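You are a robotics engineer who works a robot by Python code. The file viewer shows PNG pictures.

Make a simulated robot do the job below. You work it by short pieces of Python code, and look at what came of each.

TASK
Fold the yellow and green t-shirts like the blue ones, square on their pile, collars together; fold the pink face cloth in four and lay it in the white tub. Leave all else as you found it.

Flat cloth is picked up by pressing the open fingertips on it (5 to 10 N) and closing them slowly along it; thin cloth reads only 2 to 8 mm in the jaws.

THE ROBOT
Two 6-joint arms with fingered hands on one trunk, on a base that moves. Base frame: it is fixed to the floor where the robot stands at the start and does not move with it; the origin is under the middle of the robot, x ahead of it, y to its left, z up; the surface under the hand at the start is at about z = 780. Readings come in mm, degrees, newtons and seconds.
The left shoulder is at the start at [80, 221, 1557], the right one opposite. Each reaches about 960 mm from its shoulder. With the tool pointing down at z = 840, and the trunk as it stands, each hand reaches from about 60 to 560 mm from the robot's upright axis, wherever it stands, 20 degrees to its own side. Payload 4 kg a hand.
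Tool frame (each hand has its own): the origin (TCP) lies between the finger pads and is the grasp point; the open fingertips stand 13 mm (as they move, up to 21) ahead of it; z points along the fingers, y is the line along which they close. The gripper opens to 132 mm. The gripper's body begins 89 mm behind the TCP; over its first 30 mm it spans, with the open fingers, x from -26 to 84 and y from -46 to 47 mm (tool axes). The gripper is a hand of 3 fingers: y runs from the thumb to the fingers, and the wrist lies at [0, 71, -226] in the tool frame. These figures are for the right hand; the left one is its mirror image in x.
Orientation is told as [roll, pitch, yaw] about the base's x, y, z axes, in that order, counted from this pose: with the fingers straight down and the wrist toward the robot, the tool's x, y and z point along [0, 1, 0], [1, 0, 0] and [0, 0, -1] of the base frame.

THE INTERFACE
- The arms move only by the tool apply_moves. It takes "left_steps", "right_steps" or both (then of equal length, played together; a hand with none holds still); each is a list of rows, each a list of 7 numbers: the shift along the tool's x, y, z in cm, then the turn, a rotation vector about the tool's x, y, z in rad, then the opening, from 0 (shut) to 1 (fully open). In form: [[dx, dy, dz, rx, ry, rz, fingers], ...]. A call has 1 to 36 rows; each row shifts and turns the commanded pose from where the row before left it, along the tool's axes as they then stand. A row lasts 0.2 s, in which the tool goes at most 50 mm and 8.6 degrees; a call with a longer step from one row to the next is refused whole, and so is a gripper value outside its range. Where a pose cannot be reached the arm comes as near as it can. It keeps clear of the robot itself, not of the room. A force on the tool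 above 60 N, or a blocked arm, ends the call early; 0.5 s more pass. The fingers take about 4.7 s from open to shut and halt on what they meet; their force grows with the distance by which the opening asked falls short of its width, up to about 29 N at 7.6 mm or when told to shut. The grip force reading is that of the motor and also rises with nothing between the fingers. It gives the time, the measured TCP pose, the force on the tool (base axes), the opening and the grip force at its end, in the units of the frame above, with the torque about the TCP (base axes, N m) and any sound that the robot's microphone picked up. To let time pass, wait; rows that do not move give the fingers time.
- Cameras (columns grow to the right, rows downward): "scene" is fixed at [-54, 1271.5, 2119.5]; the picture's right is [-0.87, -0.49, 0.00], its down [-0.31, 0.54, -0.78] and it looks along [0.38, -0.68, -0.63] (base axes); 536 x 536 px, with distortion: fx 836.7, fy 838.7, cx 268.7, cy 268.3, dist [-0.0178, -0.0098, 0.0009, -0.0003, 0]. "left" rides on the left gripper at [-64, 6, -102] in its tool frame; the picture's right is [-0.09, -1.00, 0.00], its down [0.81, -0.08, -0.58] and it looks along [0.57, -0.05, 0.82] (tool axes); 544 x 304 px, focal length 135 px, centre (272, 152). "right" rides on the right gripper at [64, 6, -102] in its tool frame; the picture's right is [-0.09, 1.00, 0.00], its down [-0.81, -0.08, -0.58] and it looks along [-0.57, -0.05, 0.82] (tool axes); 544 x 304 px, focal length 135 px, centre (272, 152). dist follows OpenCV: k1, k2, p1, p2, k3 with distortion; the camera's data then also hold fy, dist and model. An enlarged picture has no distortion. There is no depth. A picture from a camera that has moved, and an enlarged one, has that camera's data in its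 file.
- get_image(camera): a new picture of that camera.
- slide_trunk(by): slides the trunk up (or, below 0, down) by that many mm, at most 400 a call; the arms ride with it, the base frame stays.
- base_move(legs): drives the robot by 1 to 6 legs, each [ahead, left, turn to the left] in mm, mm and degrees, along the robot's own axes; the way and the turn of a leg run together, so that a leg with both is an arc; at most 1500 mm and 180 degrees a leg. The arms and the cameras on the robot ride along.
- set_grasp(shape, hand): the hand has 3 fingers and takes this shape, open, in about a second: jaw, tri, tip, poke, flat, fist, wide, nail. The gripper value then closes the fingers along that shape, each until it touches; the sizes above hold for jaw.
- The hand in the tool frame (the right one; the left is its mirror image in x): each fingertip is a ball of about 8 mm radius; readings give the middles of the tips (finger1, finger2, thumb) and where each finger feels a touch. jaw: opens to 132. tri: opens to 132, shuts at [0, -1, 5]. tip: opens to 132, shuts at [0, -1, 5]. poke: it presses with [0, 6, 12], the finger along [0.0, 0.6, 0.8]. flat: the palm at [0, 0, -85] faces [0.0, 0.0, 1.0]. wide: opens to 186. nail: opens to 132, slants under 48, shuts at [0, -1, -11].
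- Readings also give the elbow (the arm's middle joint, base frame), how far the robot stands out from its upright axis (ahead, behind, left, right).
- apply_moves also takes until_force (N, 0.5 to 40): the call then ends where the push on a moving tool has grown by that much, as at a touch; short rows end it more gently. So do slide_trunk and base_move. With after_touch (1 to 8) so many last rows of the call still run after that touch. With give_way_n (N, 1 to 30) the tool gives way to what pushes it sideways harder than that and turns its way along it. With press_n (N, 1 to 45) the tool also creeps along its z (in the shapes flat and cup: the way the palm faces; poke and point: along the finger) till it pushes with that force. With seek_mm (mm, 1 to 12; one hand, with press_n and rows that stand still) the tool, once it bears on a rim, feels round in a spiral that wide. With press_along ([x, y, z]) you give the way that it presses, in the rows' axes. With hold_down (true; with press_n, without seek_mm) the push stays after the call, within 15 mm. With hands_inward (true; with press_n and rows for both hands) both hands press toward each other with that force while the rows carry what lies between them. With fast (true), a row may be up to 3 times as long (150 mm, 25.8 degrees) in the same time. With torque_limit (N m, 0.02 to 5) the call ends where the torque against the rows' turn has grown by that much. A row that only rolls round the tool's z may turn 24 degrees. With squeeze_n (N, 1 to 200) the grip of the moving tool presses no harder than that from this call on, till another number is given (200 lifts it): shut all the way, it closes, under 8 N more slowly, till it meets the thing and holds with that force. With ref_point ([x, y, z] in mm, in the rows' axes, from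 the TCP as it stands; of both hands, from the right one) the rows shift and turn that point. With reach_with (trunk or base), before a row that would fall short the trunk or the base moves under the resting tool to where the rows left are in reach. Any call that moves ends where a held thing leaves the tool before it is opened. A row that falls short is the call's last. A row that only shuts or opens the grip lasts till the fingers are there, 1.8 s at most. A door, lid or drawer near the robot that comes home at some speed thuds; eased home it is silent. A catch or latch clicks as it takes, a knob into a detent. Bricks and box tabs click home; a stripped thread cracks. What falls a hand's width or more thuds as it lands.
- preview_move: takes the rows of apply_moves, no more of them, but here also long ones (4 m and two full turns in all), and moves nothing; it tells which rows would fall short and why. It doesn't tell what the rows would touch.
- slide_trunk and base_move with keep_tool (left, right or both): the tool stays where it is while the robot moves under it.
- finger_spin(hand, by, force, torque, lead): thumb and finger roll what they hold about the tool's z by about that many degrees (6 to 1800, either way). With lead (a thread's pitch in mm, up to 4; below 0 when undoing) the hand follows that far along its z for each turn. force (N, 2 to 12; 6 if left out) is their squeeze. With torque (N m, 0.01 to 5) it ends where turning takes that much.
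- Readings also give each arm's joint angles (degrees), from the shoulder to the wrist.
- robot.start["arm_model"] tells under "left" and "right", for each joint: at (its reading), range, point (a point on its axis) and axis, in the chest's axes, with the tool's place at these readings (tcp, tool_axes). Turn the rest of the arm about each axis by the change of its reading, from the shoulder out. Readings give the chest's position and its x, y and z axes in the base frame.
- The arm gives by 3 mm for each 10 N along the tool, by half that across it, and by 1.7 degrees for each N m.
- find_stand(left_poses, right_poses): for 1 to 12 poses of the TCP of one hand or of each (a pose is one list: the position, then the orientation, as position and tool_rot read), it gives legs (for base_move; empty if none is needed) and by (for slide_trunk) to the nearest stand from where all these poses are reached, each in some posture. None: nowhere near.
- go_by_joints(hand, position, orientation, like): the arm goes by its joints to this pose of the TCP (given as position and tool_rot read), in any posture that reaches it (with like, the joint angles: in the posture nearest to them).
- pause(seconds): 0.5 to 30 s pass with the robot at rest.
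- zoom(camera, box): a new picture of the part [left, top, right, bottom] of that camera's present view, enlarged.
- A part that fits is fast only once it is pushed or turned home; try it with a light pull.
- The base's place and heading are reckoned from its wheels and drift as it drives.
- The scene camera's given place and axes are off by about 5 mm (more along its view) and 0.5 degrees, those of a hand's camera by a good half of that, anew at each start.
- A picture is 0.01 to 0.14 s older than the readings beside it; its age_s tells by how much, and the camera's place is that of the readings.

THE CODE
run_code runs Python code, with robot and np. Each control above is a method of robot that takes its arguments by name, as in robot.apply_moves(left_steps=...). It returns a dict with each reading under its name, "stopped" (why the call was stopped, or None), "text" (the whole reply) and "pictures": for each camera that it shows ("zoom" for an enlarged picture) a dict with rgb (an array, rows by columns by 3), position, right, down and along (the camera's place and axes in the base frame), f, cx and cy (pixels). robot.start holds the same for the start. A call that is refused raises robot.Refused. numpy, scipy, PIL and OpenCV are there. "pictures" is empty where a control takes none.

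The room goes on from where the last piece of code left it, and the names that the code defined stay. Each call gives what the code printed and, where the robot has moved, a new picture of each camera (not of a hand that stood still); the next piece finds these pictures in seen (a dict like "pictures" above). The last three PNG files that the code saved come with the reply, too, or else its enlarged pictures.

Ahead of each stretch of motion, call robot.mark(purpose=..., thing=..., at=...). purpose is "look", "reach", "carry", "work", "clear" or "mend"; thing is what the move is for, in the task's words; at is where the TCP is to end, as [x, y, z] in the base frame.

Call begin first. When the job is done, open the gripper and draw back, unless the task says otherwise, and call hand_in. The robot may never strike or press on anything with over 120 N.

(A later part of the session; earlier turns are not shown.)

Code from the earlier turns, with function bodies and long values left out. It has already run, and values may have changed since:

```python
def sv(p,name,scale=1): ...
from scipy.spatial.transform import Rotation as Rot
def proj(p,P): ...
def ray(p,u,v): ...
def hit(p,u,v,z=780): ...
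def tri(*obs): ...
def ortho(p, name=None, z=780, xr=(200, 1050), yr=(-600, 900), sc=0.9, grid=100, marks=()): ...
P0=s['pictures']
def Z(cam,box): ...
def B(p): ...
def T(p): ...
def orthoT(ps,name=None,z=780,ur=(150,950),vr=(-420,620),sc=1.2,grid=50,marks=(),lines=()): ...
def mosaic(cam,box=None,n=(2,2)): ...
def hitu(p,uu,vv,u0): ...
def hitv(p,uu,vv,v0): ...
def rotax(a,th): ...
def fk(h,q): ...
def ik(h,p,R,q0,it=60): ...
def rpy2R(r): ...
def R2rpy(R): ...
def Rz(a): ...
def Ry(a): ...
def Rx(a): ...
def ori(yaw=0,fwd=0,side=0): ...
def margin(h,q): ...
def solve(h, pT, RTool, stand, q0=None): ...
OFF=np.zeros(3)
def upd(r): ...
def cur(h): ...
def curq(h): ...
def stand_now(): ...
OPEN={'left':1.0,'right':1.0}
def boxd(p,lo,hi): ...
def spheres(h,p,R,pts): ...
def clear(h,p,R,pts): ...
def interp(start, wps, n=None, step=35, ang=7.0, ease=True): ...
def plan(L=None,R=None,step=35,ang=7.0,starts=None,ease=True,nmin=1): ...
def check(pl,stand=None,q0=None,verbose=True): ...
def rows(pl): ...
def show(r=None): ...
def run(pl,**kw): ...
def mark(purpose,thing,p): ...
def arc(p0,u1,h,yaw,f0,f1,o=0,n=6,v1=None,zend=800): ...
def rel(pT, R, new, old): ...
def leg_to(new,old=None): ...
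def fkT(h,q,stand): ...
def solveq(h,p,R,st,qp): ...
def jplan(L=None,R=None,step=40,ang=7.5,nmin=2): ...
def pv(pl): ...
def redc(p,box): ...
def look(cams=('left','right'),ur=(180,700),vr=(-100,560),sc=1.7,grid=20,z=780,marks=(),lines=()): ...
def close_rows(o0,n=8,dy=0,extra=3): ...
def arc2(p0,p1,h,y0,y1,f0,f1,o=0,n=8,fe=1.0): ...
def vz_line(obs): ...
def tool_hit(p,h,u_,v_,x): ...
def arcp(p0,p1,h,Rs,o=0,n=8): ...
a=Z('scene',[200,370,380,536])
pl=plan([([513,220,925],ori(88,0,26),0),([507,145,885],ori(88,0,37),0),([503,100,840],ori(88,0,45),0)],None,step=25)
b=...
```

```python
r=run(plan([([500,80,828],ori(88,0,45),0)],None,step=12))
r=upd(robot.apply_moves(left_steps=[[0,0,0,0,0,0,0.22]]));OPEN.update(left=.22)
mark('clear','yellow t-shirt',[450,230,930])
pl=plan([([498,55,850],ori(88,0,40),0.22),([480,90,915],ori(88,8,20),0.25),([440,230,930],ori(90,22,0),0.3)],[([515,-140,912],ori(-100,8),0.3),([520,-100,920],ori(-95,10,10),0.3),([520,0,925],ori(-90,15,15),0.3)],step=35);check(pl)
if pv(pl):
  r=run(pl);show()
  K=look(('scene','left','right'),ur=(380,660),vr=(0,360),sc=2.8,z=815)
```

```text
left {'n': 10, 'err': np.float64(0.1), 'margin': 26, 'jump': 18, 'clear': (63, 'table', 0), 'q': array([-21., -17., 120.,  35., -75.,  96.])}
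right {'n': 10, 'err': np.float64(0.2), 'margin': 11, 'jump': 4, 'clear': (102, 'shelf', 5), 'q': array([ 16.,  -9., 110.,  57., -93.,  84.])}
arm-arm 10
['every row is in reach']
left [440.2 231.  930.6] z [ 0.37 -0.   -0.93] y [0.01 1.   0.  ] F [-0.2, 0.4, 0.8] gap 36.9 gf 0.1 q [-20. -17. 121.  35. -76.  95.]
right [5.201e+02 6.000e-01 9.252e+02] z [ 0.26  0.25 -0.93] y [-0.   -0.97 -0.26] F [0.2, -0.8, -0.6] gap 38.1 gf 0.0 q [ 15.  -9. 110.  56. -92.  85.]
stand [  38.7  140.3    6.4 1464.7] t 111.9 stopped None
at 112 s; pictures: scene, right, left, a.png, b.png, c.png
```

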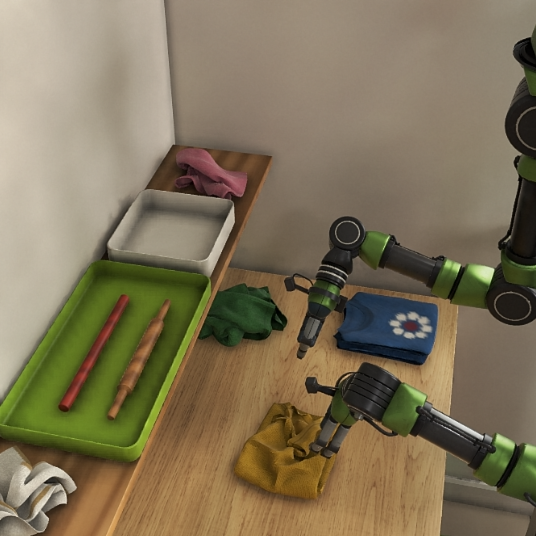

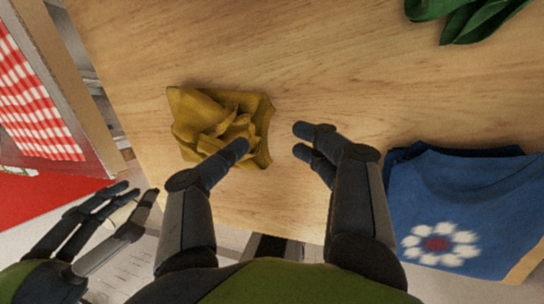

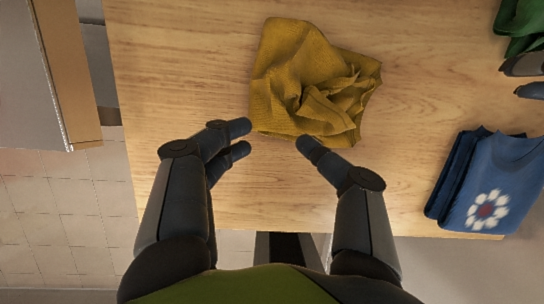

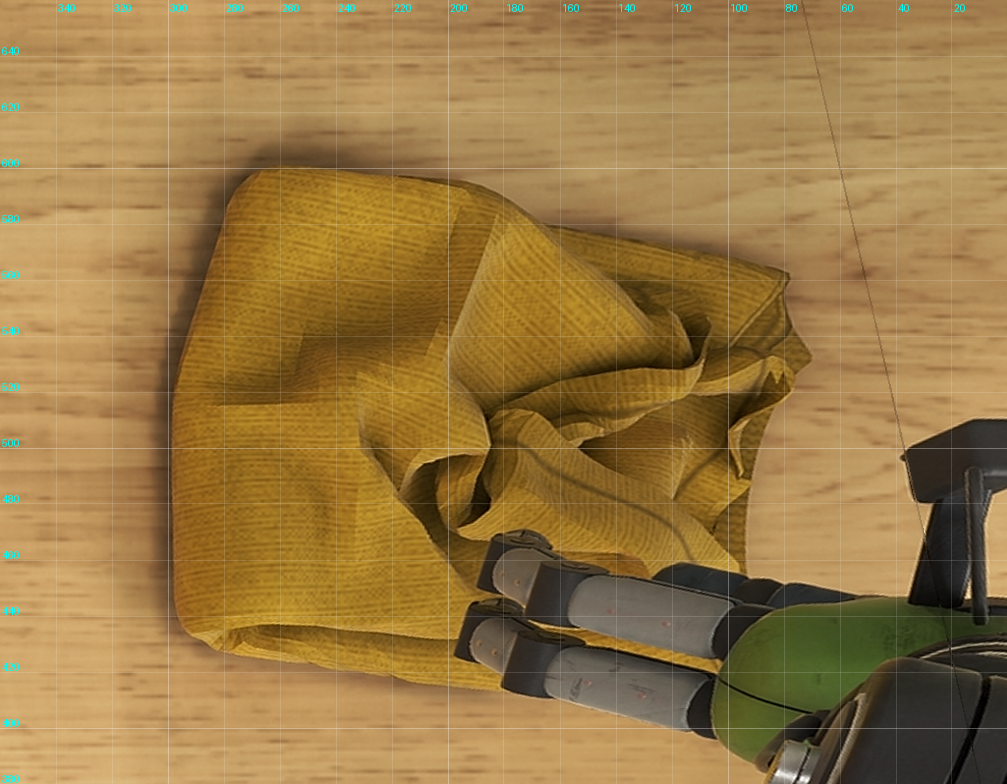

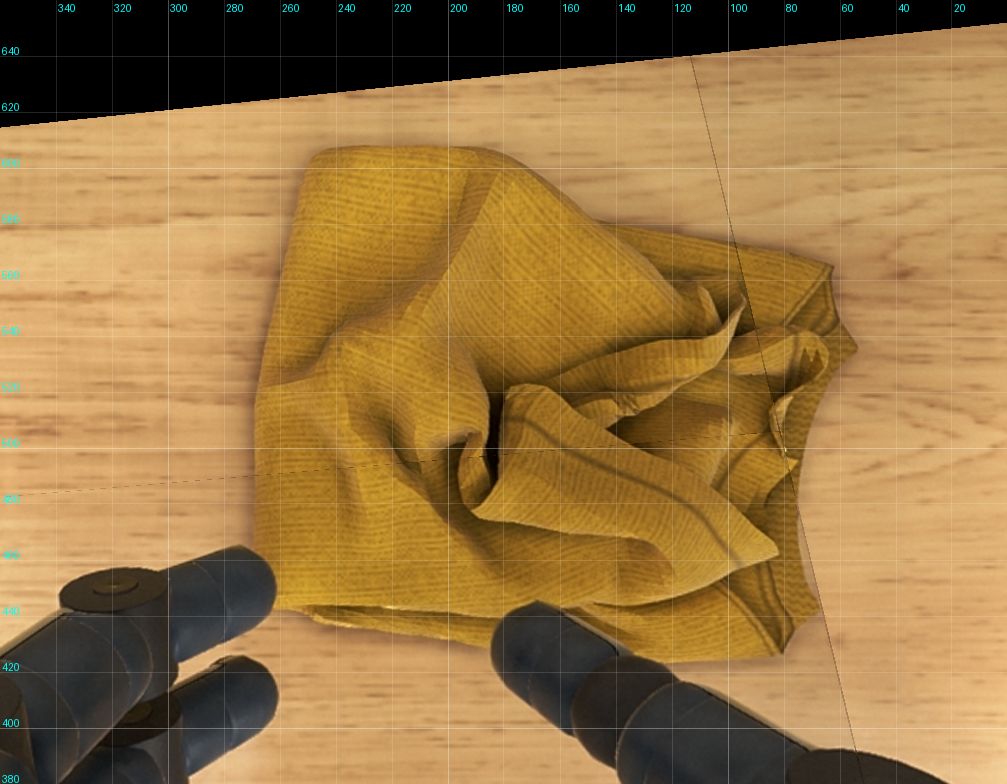

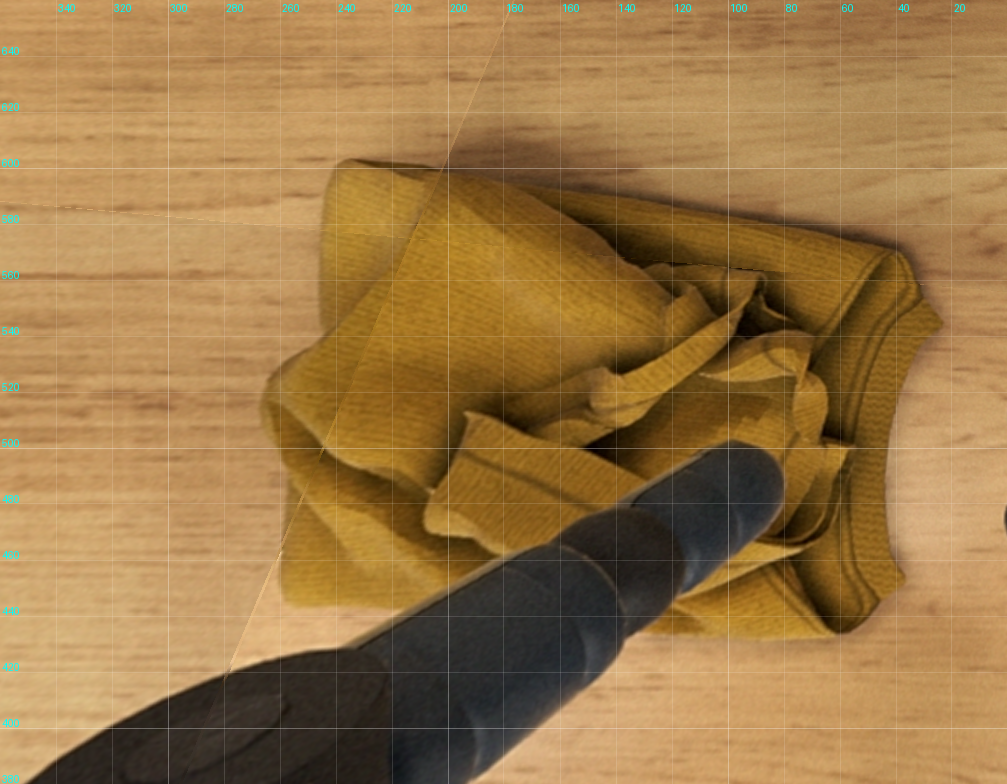

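```python
sp=P0['scene'];o=sp['position']
d0=B([500,150,784])-o;d1=B([504.5,140.5,784])-o;d0/=np.linalg.norm(d0);d1/=np.linalg.norm(d1)
RS=Rot.from_rotvec(np.cross(d0,d1)).as_matrix()
def fix(p,cam):
    p=dict(p)
    if cam=='scene':
        for k in ('right','down','along'): p[k]=RS@np.array(p[k])
    else: p['position']=np.array(p['position'])+B(OFF)
    return p
def Z(cam,box): return fix(robot.zoom(camera=cam,box=list(map(int,box)))['pictures']['zoom'],cam)
def G(cam): return fix(robot.get_image(camera=cam)['pictures'][cam],cam)
def look(cams=('left','right'),ur=(180,700),vr=(-100,560),sc=1.7,grid=20,z=780,marks=(),lines=()):
    out={}
    for c,nm in zip(cams,('a.png','b.png','c.png')):
        g=G(c);ps=[g]
        uv=proj(g,B([[a,b,z] for a in np.linspace(*ur,9) for b in np.linspace(*vr,9)]));h,w=g['rgb'].shape[:2]
        uv=uv[uv[:,0]>-9000]
        if len(uv):
            box=[max(0,uv[:,0].min()),max(0,uv[:,1].min()),min(w,uv[:,0].max()),min(h,uv[:,1].max())]
            if box[2]-box[0]>20 and box[3]-box[1]>20:
                n=(int(np.ceil((box[2]-box[0])/(w/3.5))),int(np.ceil((box[3]-box[1])/(h/3.5))))
                ps+=mosaic(c,box,n)
        out[c]=ps;orthoT(ps,nm,z=z,ur=ur,vr=vr,sc=sc,grid=grid,marks=marks,lines=lines)
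    return out
def zat(cam,pT,rad,name=None,scale=2):
    g=G(cam);c=proj(g,B(pT));d=np.linalg.norm(B(pT)-g['position']);r=g['f']*rad/max((B(pT)-g['position'])@g['along'],30);h,w=g['rgb'].shape[:2]
    r=max(r,15);box=[max(0,c[0]-r),max(0,c[1]-r),min(w,c[0]+r),min(h,c[1]+r)]
    z=Z(cam,box);z['s']=scale
    if name: sv(z,name,scale)
    return z
def tr(*obs):
    X,e=tri(*[(p,u/p.get('s',1),v/p.get('s',1)) for p,u,v in obs]);print(np.round(T(X)),np.round(e,1));return T(X)
a=zat('scene',[505,165,820],95,'a.png',2);b=zat('left',[505,165,820],75,'b.png',2);c=zat('right',[505,165,820],75,'c.png',2)
```

```text
at 112 s; pictures: a.png, b.png, c.png
```

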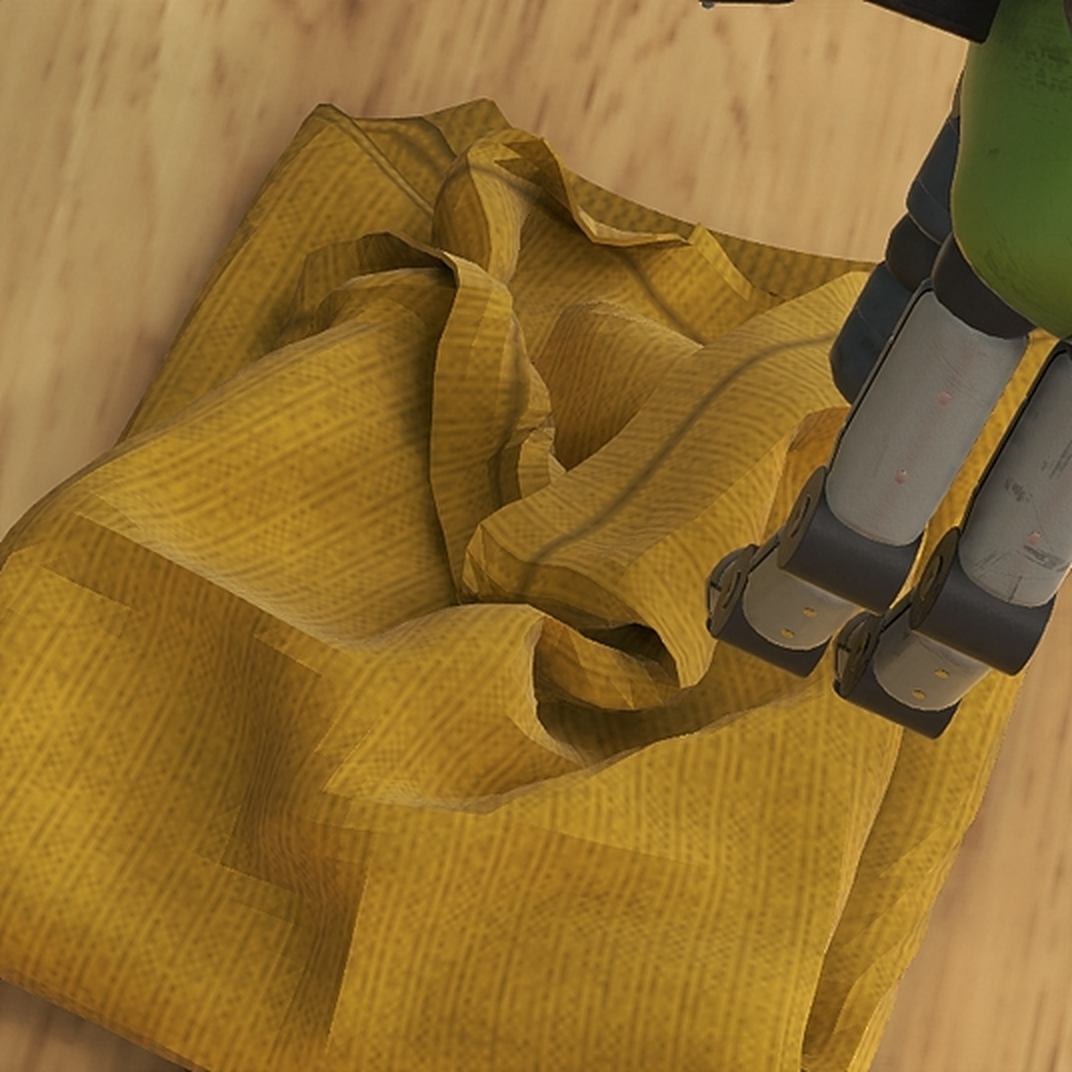

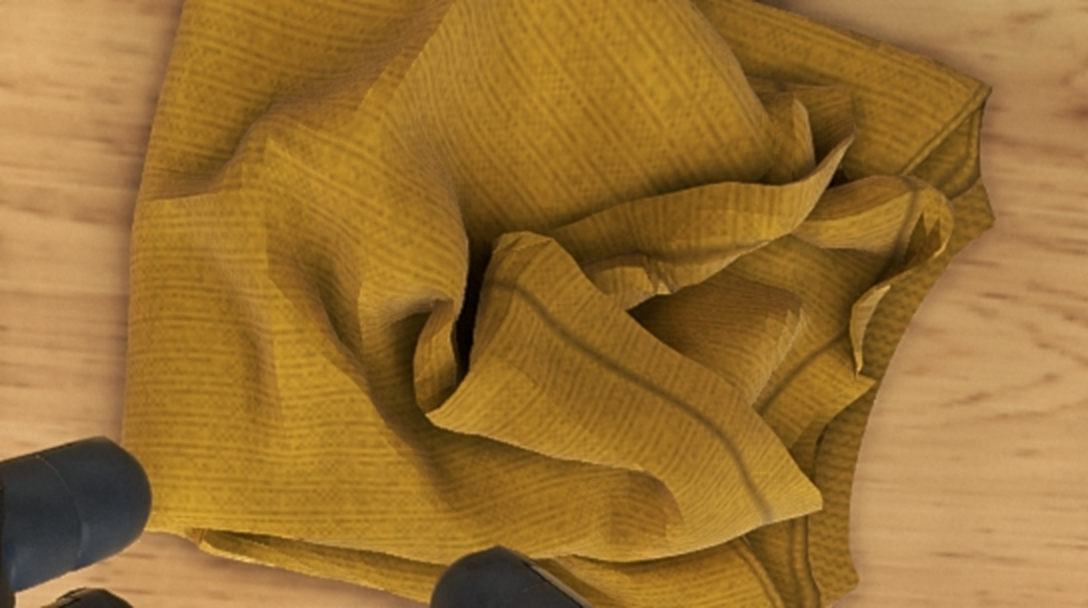

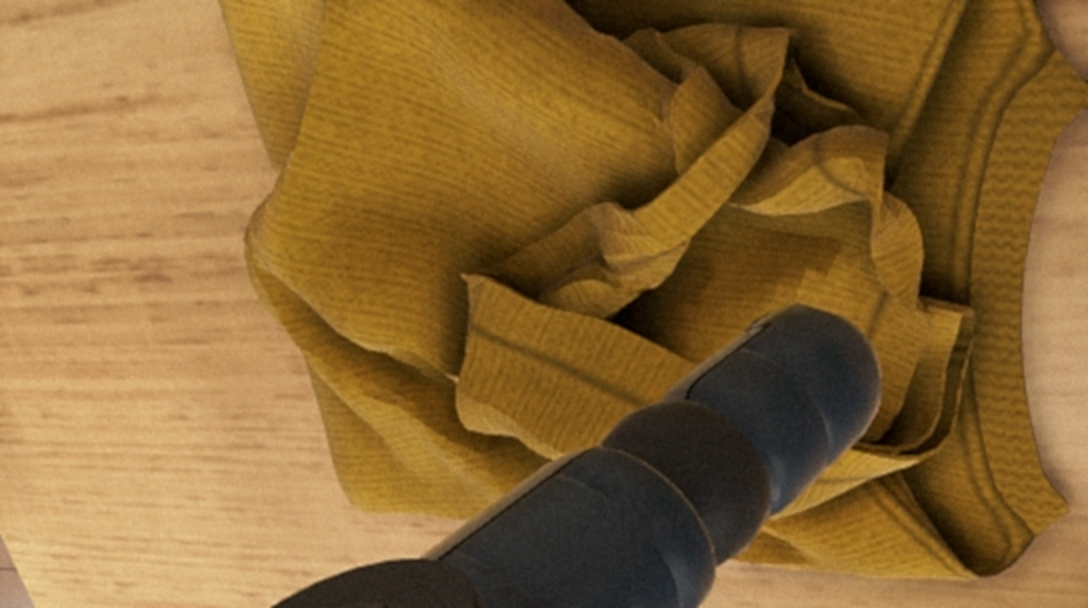

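```python
print('near corner');tr((a,478,525),(b,505,235),(c,465,275))
print('near wing elbow');tr((a,690,685),(b,428,415))
print('near hem turn');tr((a,865,272),(b,820,500))
print('far hem tip');tr((a,385,234),(b,850,138),(c,787,30))
print('far hem mid');tr((a,545,430),(b,655,265),(c,605,205))
print('far bump');tr((a,325,790),(b,255,125))
print('far bump2');tr((a,535,610),(b,450,300))
print('grip');tr((a,700,225),(b,870,378),(c,970,310))
print('far hinge');tr((a,75,490),(b,460,0))
```

```text
near corner
[516. 178. 832.] [3.1 3.9 1.7]
near wing elbow
[475. 192. 821.] [2. 2.]
near hem turn
[464.  68. 794.] [0.9 0.9]
far hem tip
[555.  91. 808.] [5.8 1.7 7.5]
far hem mid
[518. 140. 818.] [ 9.   1.3 10.2]
far bump
[530. 241. 839.] [2.7 2.7]
far bump2
[501. 193. 835.] [0.6 0.6]
grip
[496.  63. 795.] [1.7 2.5 0.9]
far hinge
[574. 193. 835.] [11.9 11.9]
at 112 s; pictures: none, as the robot has not moved
```

```python
Rg=ori(-15,14)
pl=jplan([([490,172,868],Rg,0.34)],None);check(pl)
if pv(pl):
    mark('mend','yellow t-shirt',[496,172,826])
    r=run(pl);show()
    a=zat('scene',[505,165,820],95,'a.png',1.5);b=zat('left',[505,165,820],75,'b.png',2)
    orthoT([G('left'),b],'c.png',z=825,ur=(430,580),vr=(90,260),sc=5,grid=10,marks=[(496+30*.97,172-8),(496-30*.97,180)])
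```

```text
IK fail left [490 172 868] 50.5
left {'n': 16, 'err': np.float64(50.5), 'margin': 0, 'jump': 6, 'clear': (105, 'shelf', 16), 'q': array([ -34.,   12.,   84.,    3., -115.,   15.])}
['left hand would fall short: row 14, 15, 16 (row 14: joint 5 at its end (1 is at the shoulder); short by 5.0 mm and 6.0 degrees; the last pose is in reach with the trunk moved by 50.0 mm; with reach_with the robot looks for a place from which the rows are in reach)']
at 112 s; pictures: scene
```

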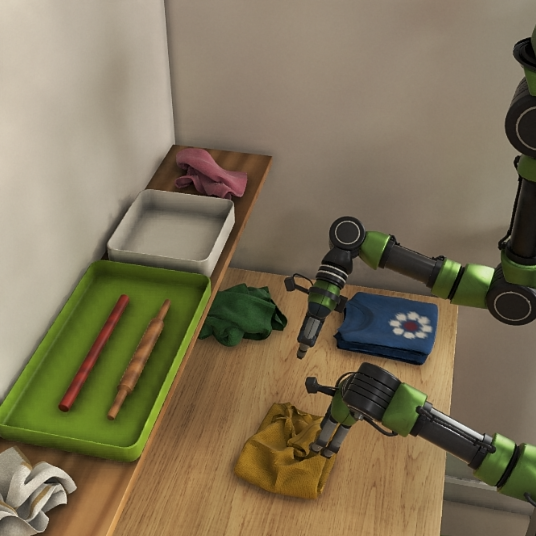

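```python
mark('mend','yellow t-shirt',[496,172,826])
r=upd(robot.slide_trunk(by=60))
pl=jplan([([488,172,865],Rg,0.34)],None);check(pl);print(pl['left'][0][:,2].min())
if pv(pl):
    r=run(pl);show()
    a=zat('scene',[505,165,820],95,'a.png',1.5);b=zat('left',[505,165,820],75,'b.png',2)
    orthoT([G('left'),b],'c.png',z=825,ur=(430,580),vr=(90,260),sc=5,grid=10,marks=[(496+30*.97,172-8),(496-30*.97,180)])
```

```text
left {'n': 16, 'err': np.float64(0.0), 'margin': 4, 'jump': 6, 'clear': (107, 'shelf', 16), 'q': array([ -34.,   13.,   72.,    3., -111.,   15.])}
865.0
['every row is in reach']
left [488.5 172.  866. ] z [ 0.24 -0.   -0.97] y [ 0.94 -0.25  0.24] F [0.6, -0.5, 0.3] gap 44.7 gf 0.1 q [ -34.   13.   73.    3. -112.   14.]
right [5.200e+02 3.000e-01 9.848e+02] z [ 0.26  0.25 -0.93] y [-0.   -0.97 -0.26] F [0.0, -0.4, -1.2] gap 38.1 gf 0.0 q [ 16.  -9. 110.  56. -92.  85.]
stand [  38.7  140.3    6.4 1524.7] t 117.0 stopped None
at 117 s; pictures: scene, right, left, a.png, b.png, c.png
```

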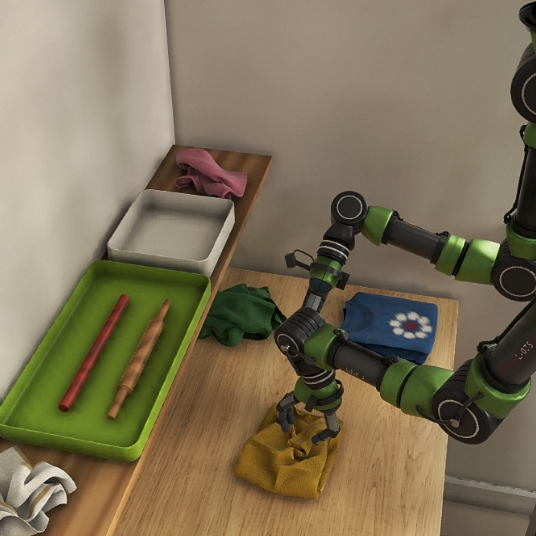

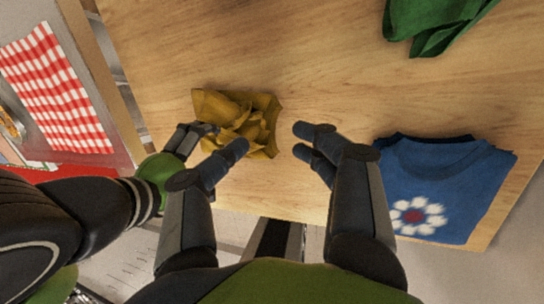

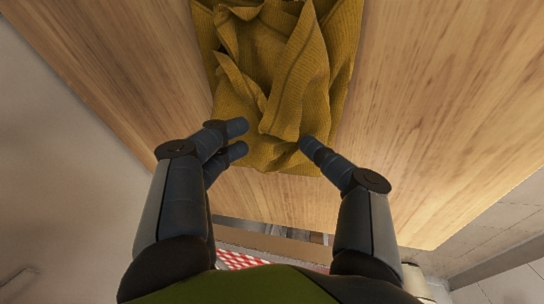

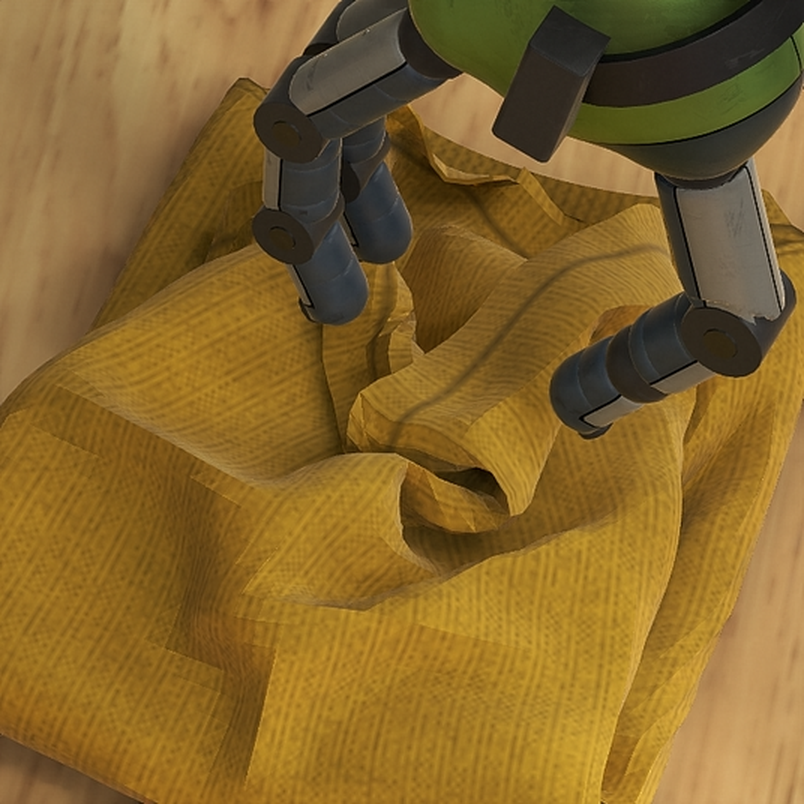

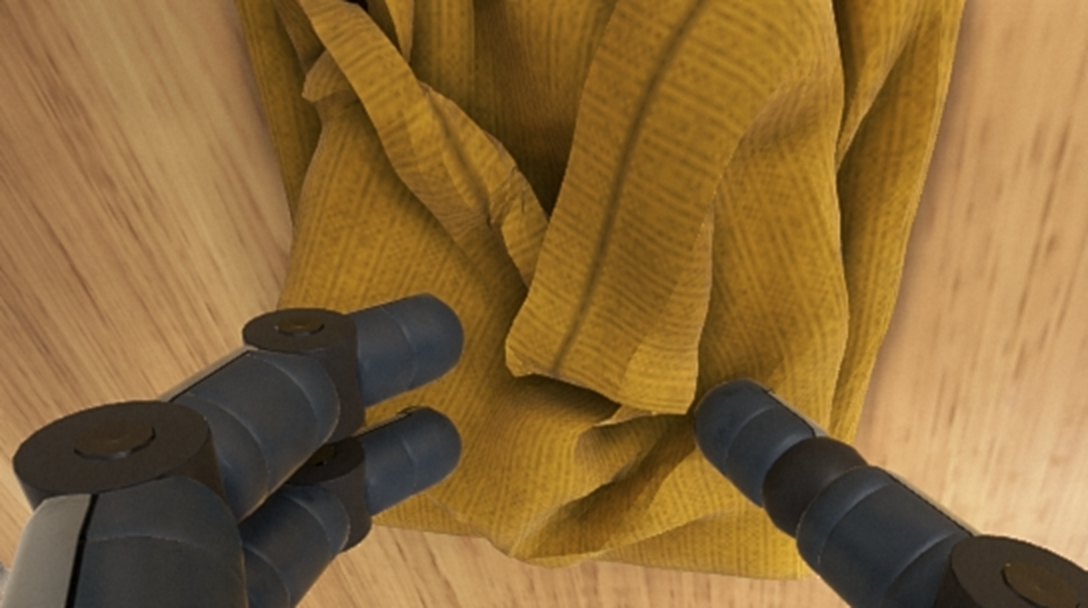

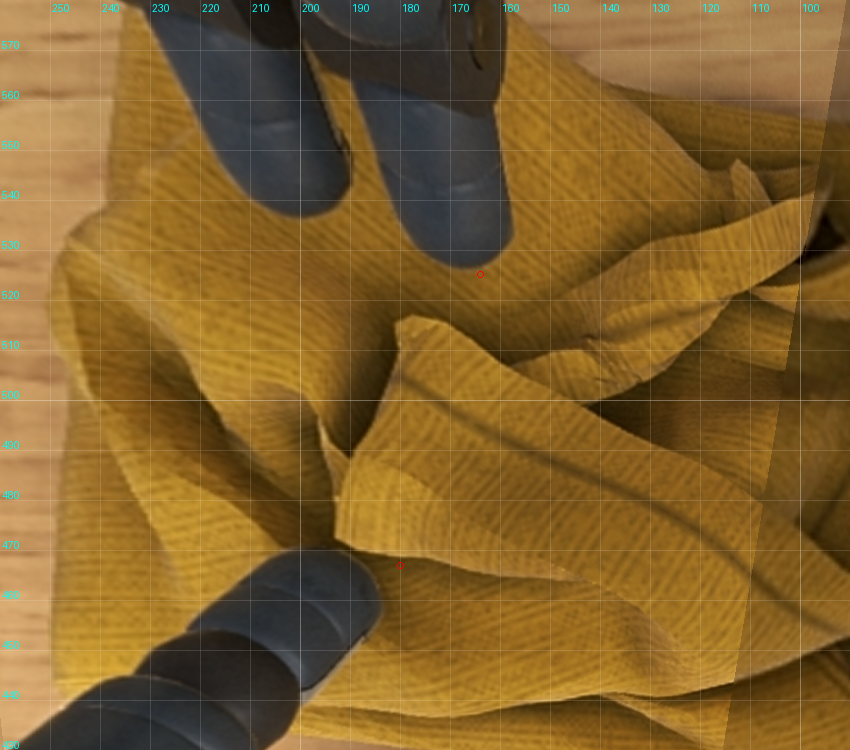

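```python
r=run(plan([([493,168,829],Rg,0.36)],None,step=15))
r=upd(robot.apply_moves(left_steps=close_rows(0.36,6,0,2)));OPEN.update(left=0);show()
r=run(plan([([485,160,860],ori(-15,18),0),([450,135,880],ori(-10,28),0)],None,step=18));show()
a=zat('scene',[490,155,830],120,'a.png',1.8);b=zat('right',[490,155,830],110,'b.png',2)
```

```text
left [492.5 167.7 828.7] z [ 0.24 -0.   -0.97] y [ 0.94 -0.25  0.24] F [0.1, -0.8, 0.7] gap 10.5 gf 28.8 q [ -34.   15.   63.    3. -104.   14.]
right [5.200e+02 3.000e-01 9.849e+02] z [ 0.26  0.25 -0.93] y [-0.   -0.97 -0.26] F [0.3, -0.4, -1.0] gap 38.1 gf 0.0 q [ 16.  -9. 110.  56. -92.  85.]
stand [  38.7  140.3    6.4 1524.7] t 120.6 stopped None
left [450.3 135.4 880. ] z [ 0.47  0.   -0.88] y [ 0.87 -0.18  0.46] F [-0.1, 0.0, 0.1] gap 9.6 gf 28.5 q [ -44.    2.   88.    2. -103.   30.]
right [5.204e+02 4.000e-01 9.847e+02] z [ 0.26  0.25 -0.93] y [-0.   -0.97 -0.26] F [-0.1, -0.3, -0.9] gap 38.1 gf 0.0 q [ 15.  -9. 110.  56. -92.  85.]
stand [  38.7  140.3    6.4 1524.7] t 122.5 stopped None
at 122 s; pictures: scene, left, a.png, b.png
```

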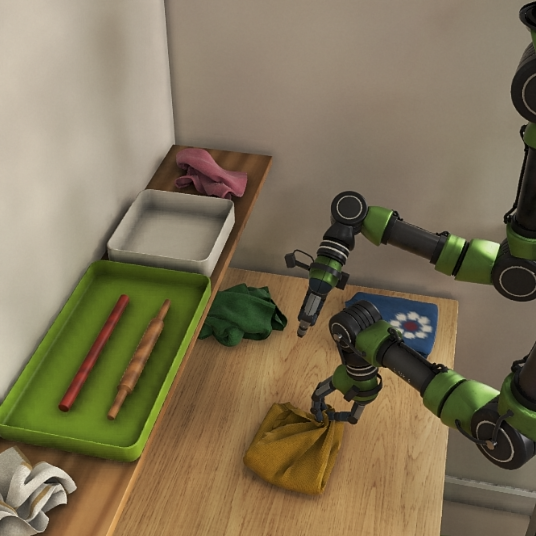

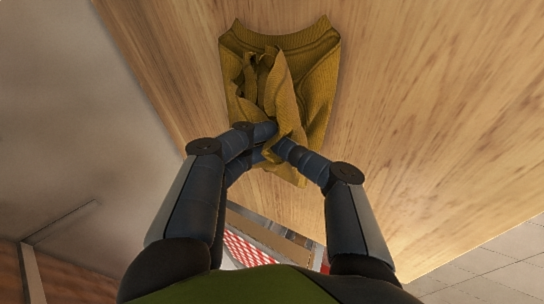

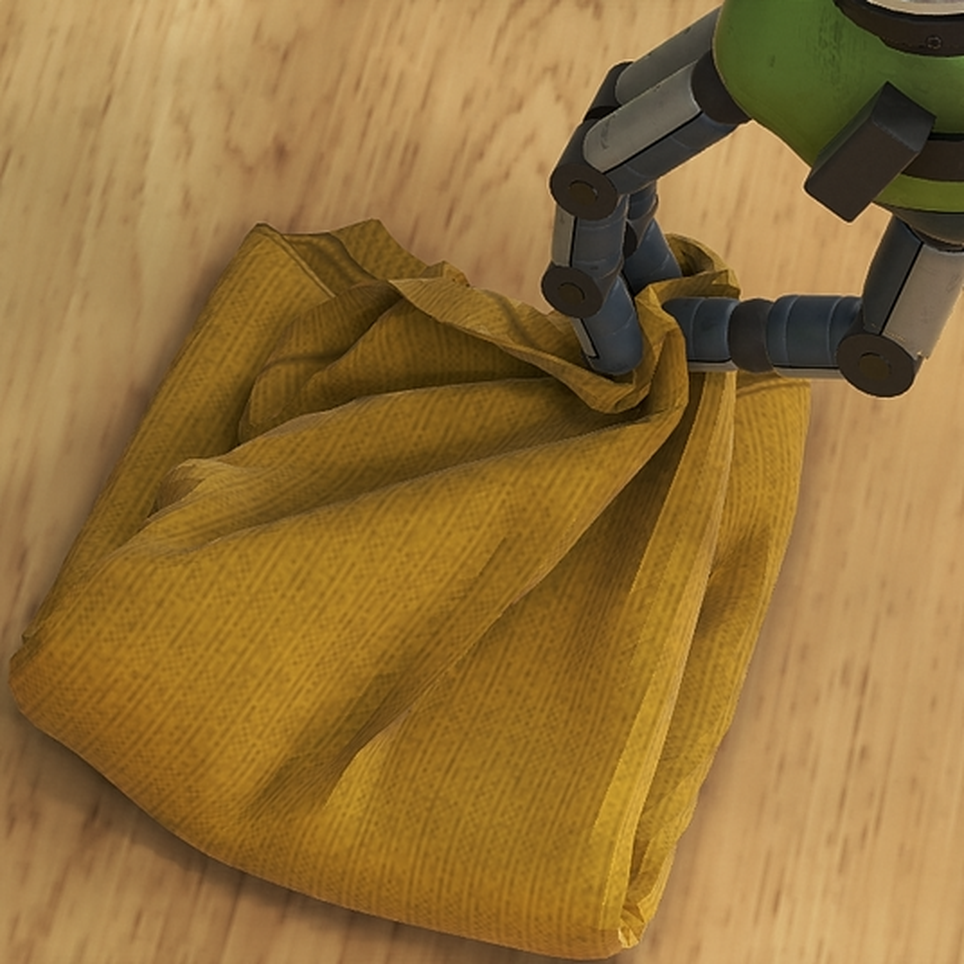

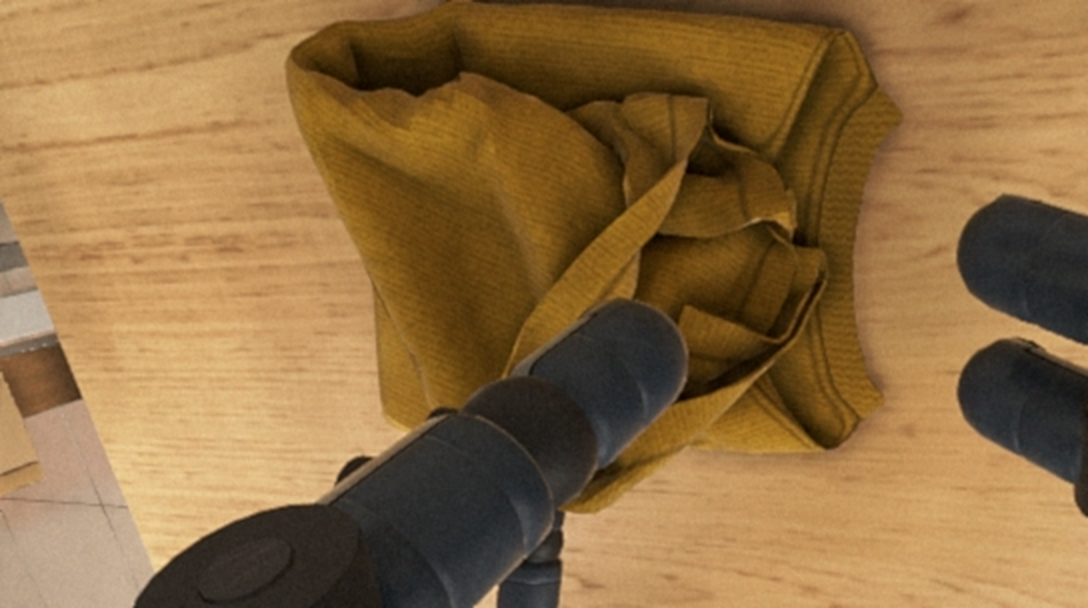

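```python
pl=plan([([470,115,872],ori(-12,22,10),0),([488,80,845],ori(-10,15,28),0),([492,62,826],ori(-10,12,35),0)],[([520,-90,985],ori(-95,12,8),0.3),([520,-190,975],ori(-100,8,0),0.3),([520,-230,965],ori(-100,8,0),0.3)],step=40,ang=5);check(pl)
if pv(pl):
  r=run(pl);show()
  a=zat('scene',[505,155,810],130,'a.png',1.8);b=zat('left',[505,120,810],100,'b.png',2)
```

```text
left {'n': 9, 'err': np.float64(82.7), 'margin': 5, 'jump': 25, 'clear': (66, 'table', 9), 'q': array([ -54.,   40.,   22.,   -4., -110.,   47.])}
right {'n': 9, 'err': np.float64(0.0), 'margin': 6, 'jump': 4, 'clear': (34, 'wallR', 9), 'q': array([  41.,    4.,   98.,   43., -109.,   75.])}
arm-arm 57
['left hand would fall short: row 7, 8, 9 (row 7: the arm is stretched; short by 11.0 mm and 4.0 degrees; no clear posture reaches the last pose from here; it does with the base 0.0 mm ahead and -300.0 to the left; with reach_with the robot looks for a place from which the rows are in reach)']
at 122 s; pictures: scene
```

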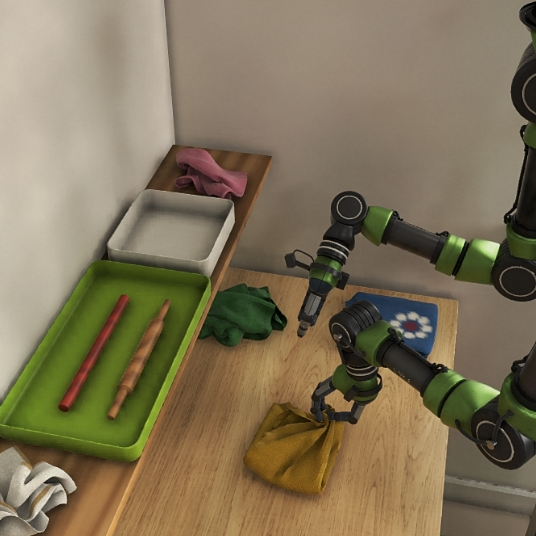

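```python
new=(35,45,0,1524.7)
r=upd(robot.base_move(legs=[leg_to(new)],keep_tool='left'));show()
pl=plan([([470,115,872],ori(-8,22,10),0),([488,80,845],ori(-3,15,25),0),([492,62,826],ori(0,12,32),0)],[(cur('right')[0]+[0,-15,0],ori(-100,12,8),0.3),([515,-190,975],ori(-100,8,0),0.3),([515,-200,965],ori(-100,8,0),0.3)],step=25,ang=5);check(pl)
if pv(pl):
  r=run(pl);show()
  a=zat('scene',[505,155,810],130,'a.png',1.8);b=zat('left',[505,120,810],100,'b.png',2)
```

```text
left [450.6 135.8 880.3] z [ 0.47 -0.   -0.88] y [ 0.87 -0.18  0.46] F [-0.5, -0.4, 0.4] gap 9.6 gf 29.4 q [ -26.   -9.   99.   -1. -103.   17.]
right [ 497.8 -147.5  985.2] z [ 0.28  0.22 -0.93] y [-0.11 -0.96 -0.26] F [0.6, -0.2, -1.1] gap 38.1 gf 0.0 q [ 16.  -9. 110.  56. -92.  85.]
stand [ 3.5300e+01  4.6100e+01 -2.0000e-01  1.5247e+03] t 125.5 stopped None
left {'n': 8, 'err': np.float64(0.1), 'margin': 3, 'jump': 17, 'clear': (68, 'table', 8), 'q': array([-39.,  36.,  21.,  -3., -98.,  49.])}
right {'n': 8, 'err': np.float64(0.2), 'margin': 18, 'jump': 3, 'clear': (64, 'wallR', 8), 'q': array([ 15.,  -2., 104.,  42., -97.,  90.])}
arm-arm 51
['every row is in reach']
left [492.1  61.7 826.2] z [ 0.21  0.52 -0.83] y [ 0.98 -0.11  0.18] F [0.2, -0.9, 0.6] gap 9.6 gf 29.1 q [ -39.   34.   26.   -4. -101.   48.]
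right [ 515.8 -199.7  964.6] z [ 0.14  0.   -0.99] y [-0.17 -0.98 -0.02] F [0.3, -0.3, -0.3] gap 38.1 gf 0.1 q [ 14.  -2. 105.  42. -96.  90.]
stand [ 3.5200e+01  4.6100e+01 -2.0000e-01  1.5247e+03] t 128.6 stopped None
at 129 s; pictures: scene, right, left, a.png, b.png
```

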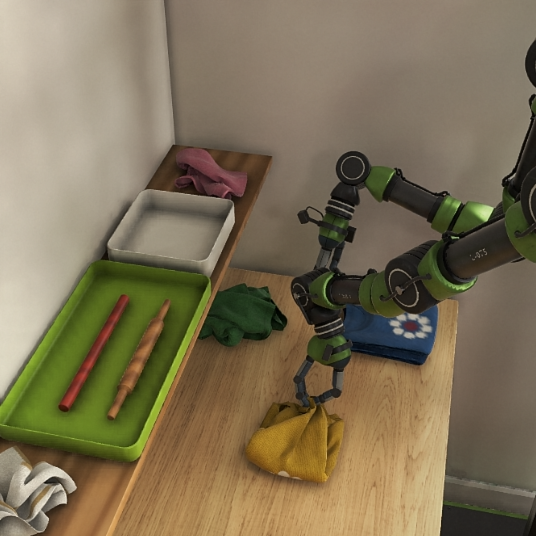

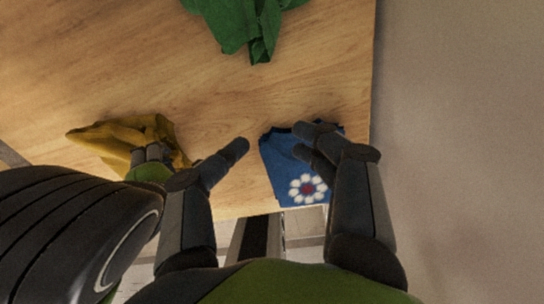

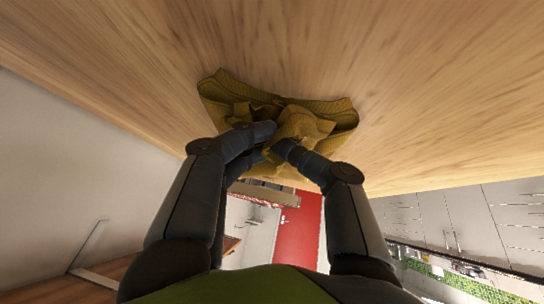

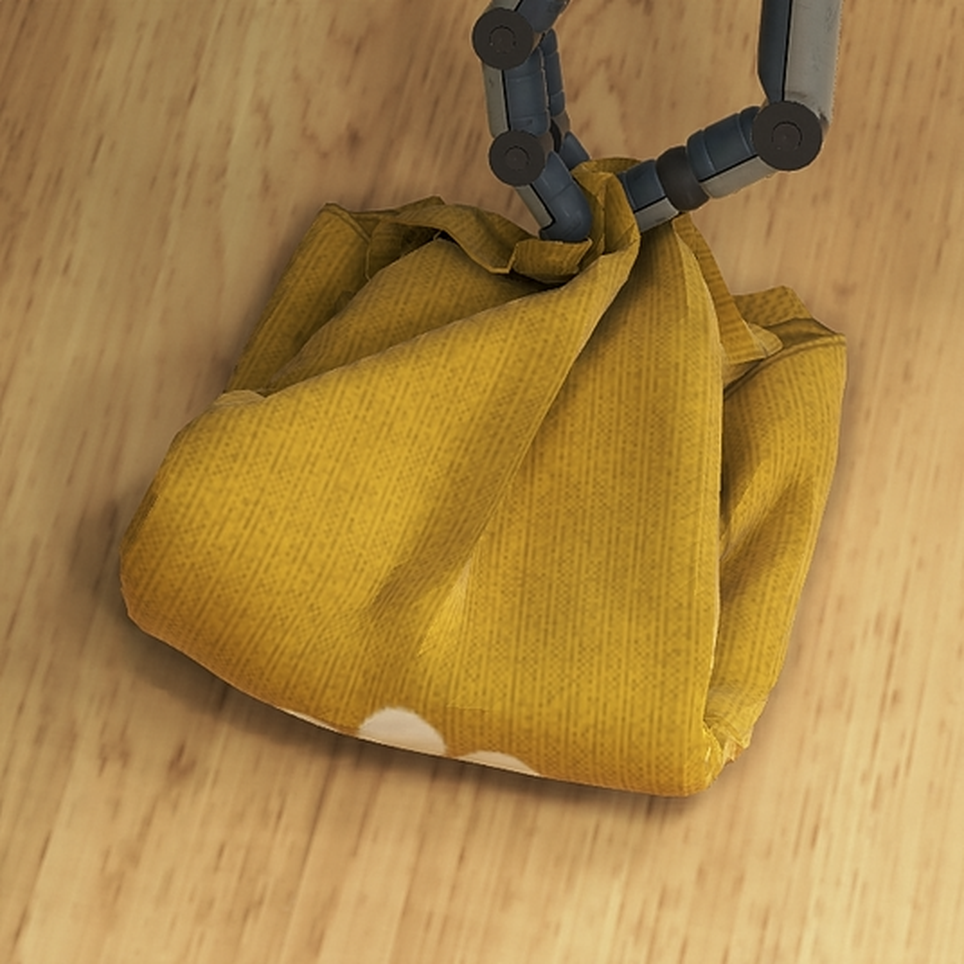

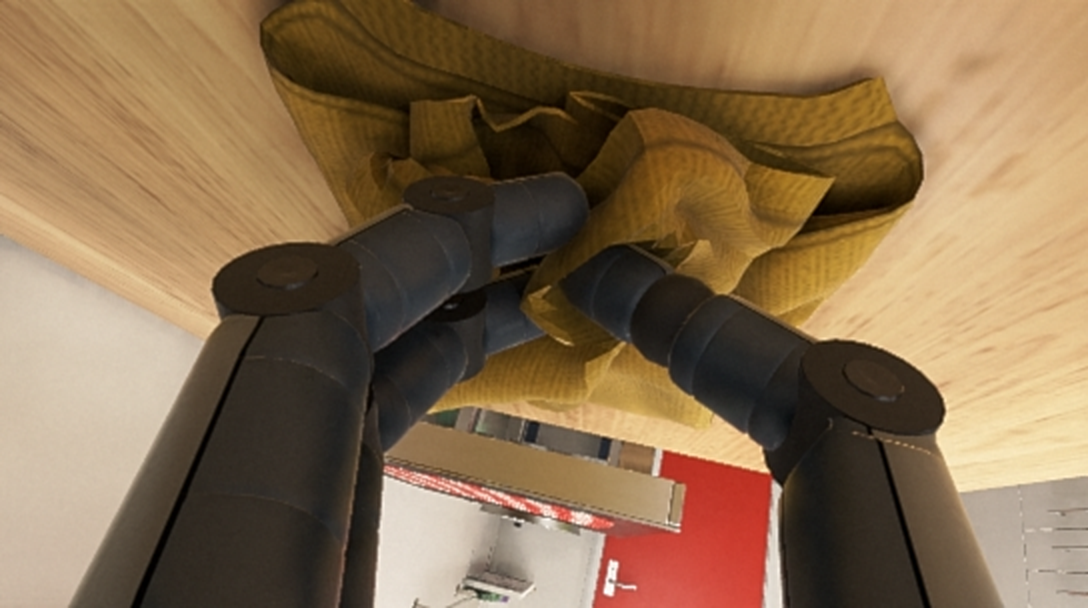

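```python
r=run(plan([([494,82,818],ori(0,8,28),0)],None,step=10))
r=run(plan([([496,86,814],ori(0,5,20),0.3),([498,90,812],ori(0,4,12),0.75)],None,nmin=13,ease=False));show()
pl=plan([([495,92,845],ori(0,10,10),0.75),([430,190,915],ori(15,28,0),0.6)],None,step=30);check(pl)
if pv(pl):
  r=run(pl);show()
  K=look(('scene','left','right'),ur=(380,660),vr=(0,360),sc=2.8,z=805)
```

```text
left [497.5  90.8 812.8] z [ 0.07  0.2  -0.98] y [ 1.   -0.01  0.07] F [0.5, -1.1, 0.8] gap 102.6 gf 14.9 q [ -27.   23.   47.    7. -106.   30.]
right [ 515.6 -199.7  964.9] z [ 0.14  0.   -0.99] y [-0.18 -0.98 -0.02] F [0.1, -0.3, -0.3] gap 38.1 gf 0.1 q [ 14.  -2. 105.  42. -96.  90.]
stand [ 3.5200e+01  4.6100e+01 -2.0000e-01  1.5247e+03] t 133.1 stopped None
left {'n': 7, 'err': np.float64(0.1), 'margin': 3, 'jump': 14, 'clear': (63, 'table', 0), 'q': array([ -12.,  -16.,  111.,   12., -103.,   27.])}
['every row is in reach']
left [430.1 189.9 914.8] z [ 0.47  0.   -0.88] y [0.85 0.26 0.45] F [0.0, -0.5, 0.5] gap 78.6 gf 0.0 q [ -12.  -16.  112.   12. -104.   26.]
right [ 516.  -199.4  964.7] z [ 0.14  0.   -0.99] y [-0.18 -0.98 -0.02] F [0.8, -0.2, 0.0] gap 38.1 gf 0.1 q [ 14.  -2. 104.  42. -96.  90.]
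stand [ 3.5200e+01  4.6100e+01 -2.0000e-01  1.5247e+03] t 135.3 stopped None
at 135 s; pictures: scene, left, a.png, b.png, c.png
```

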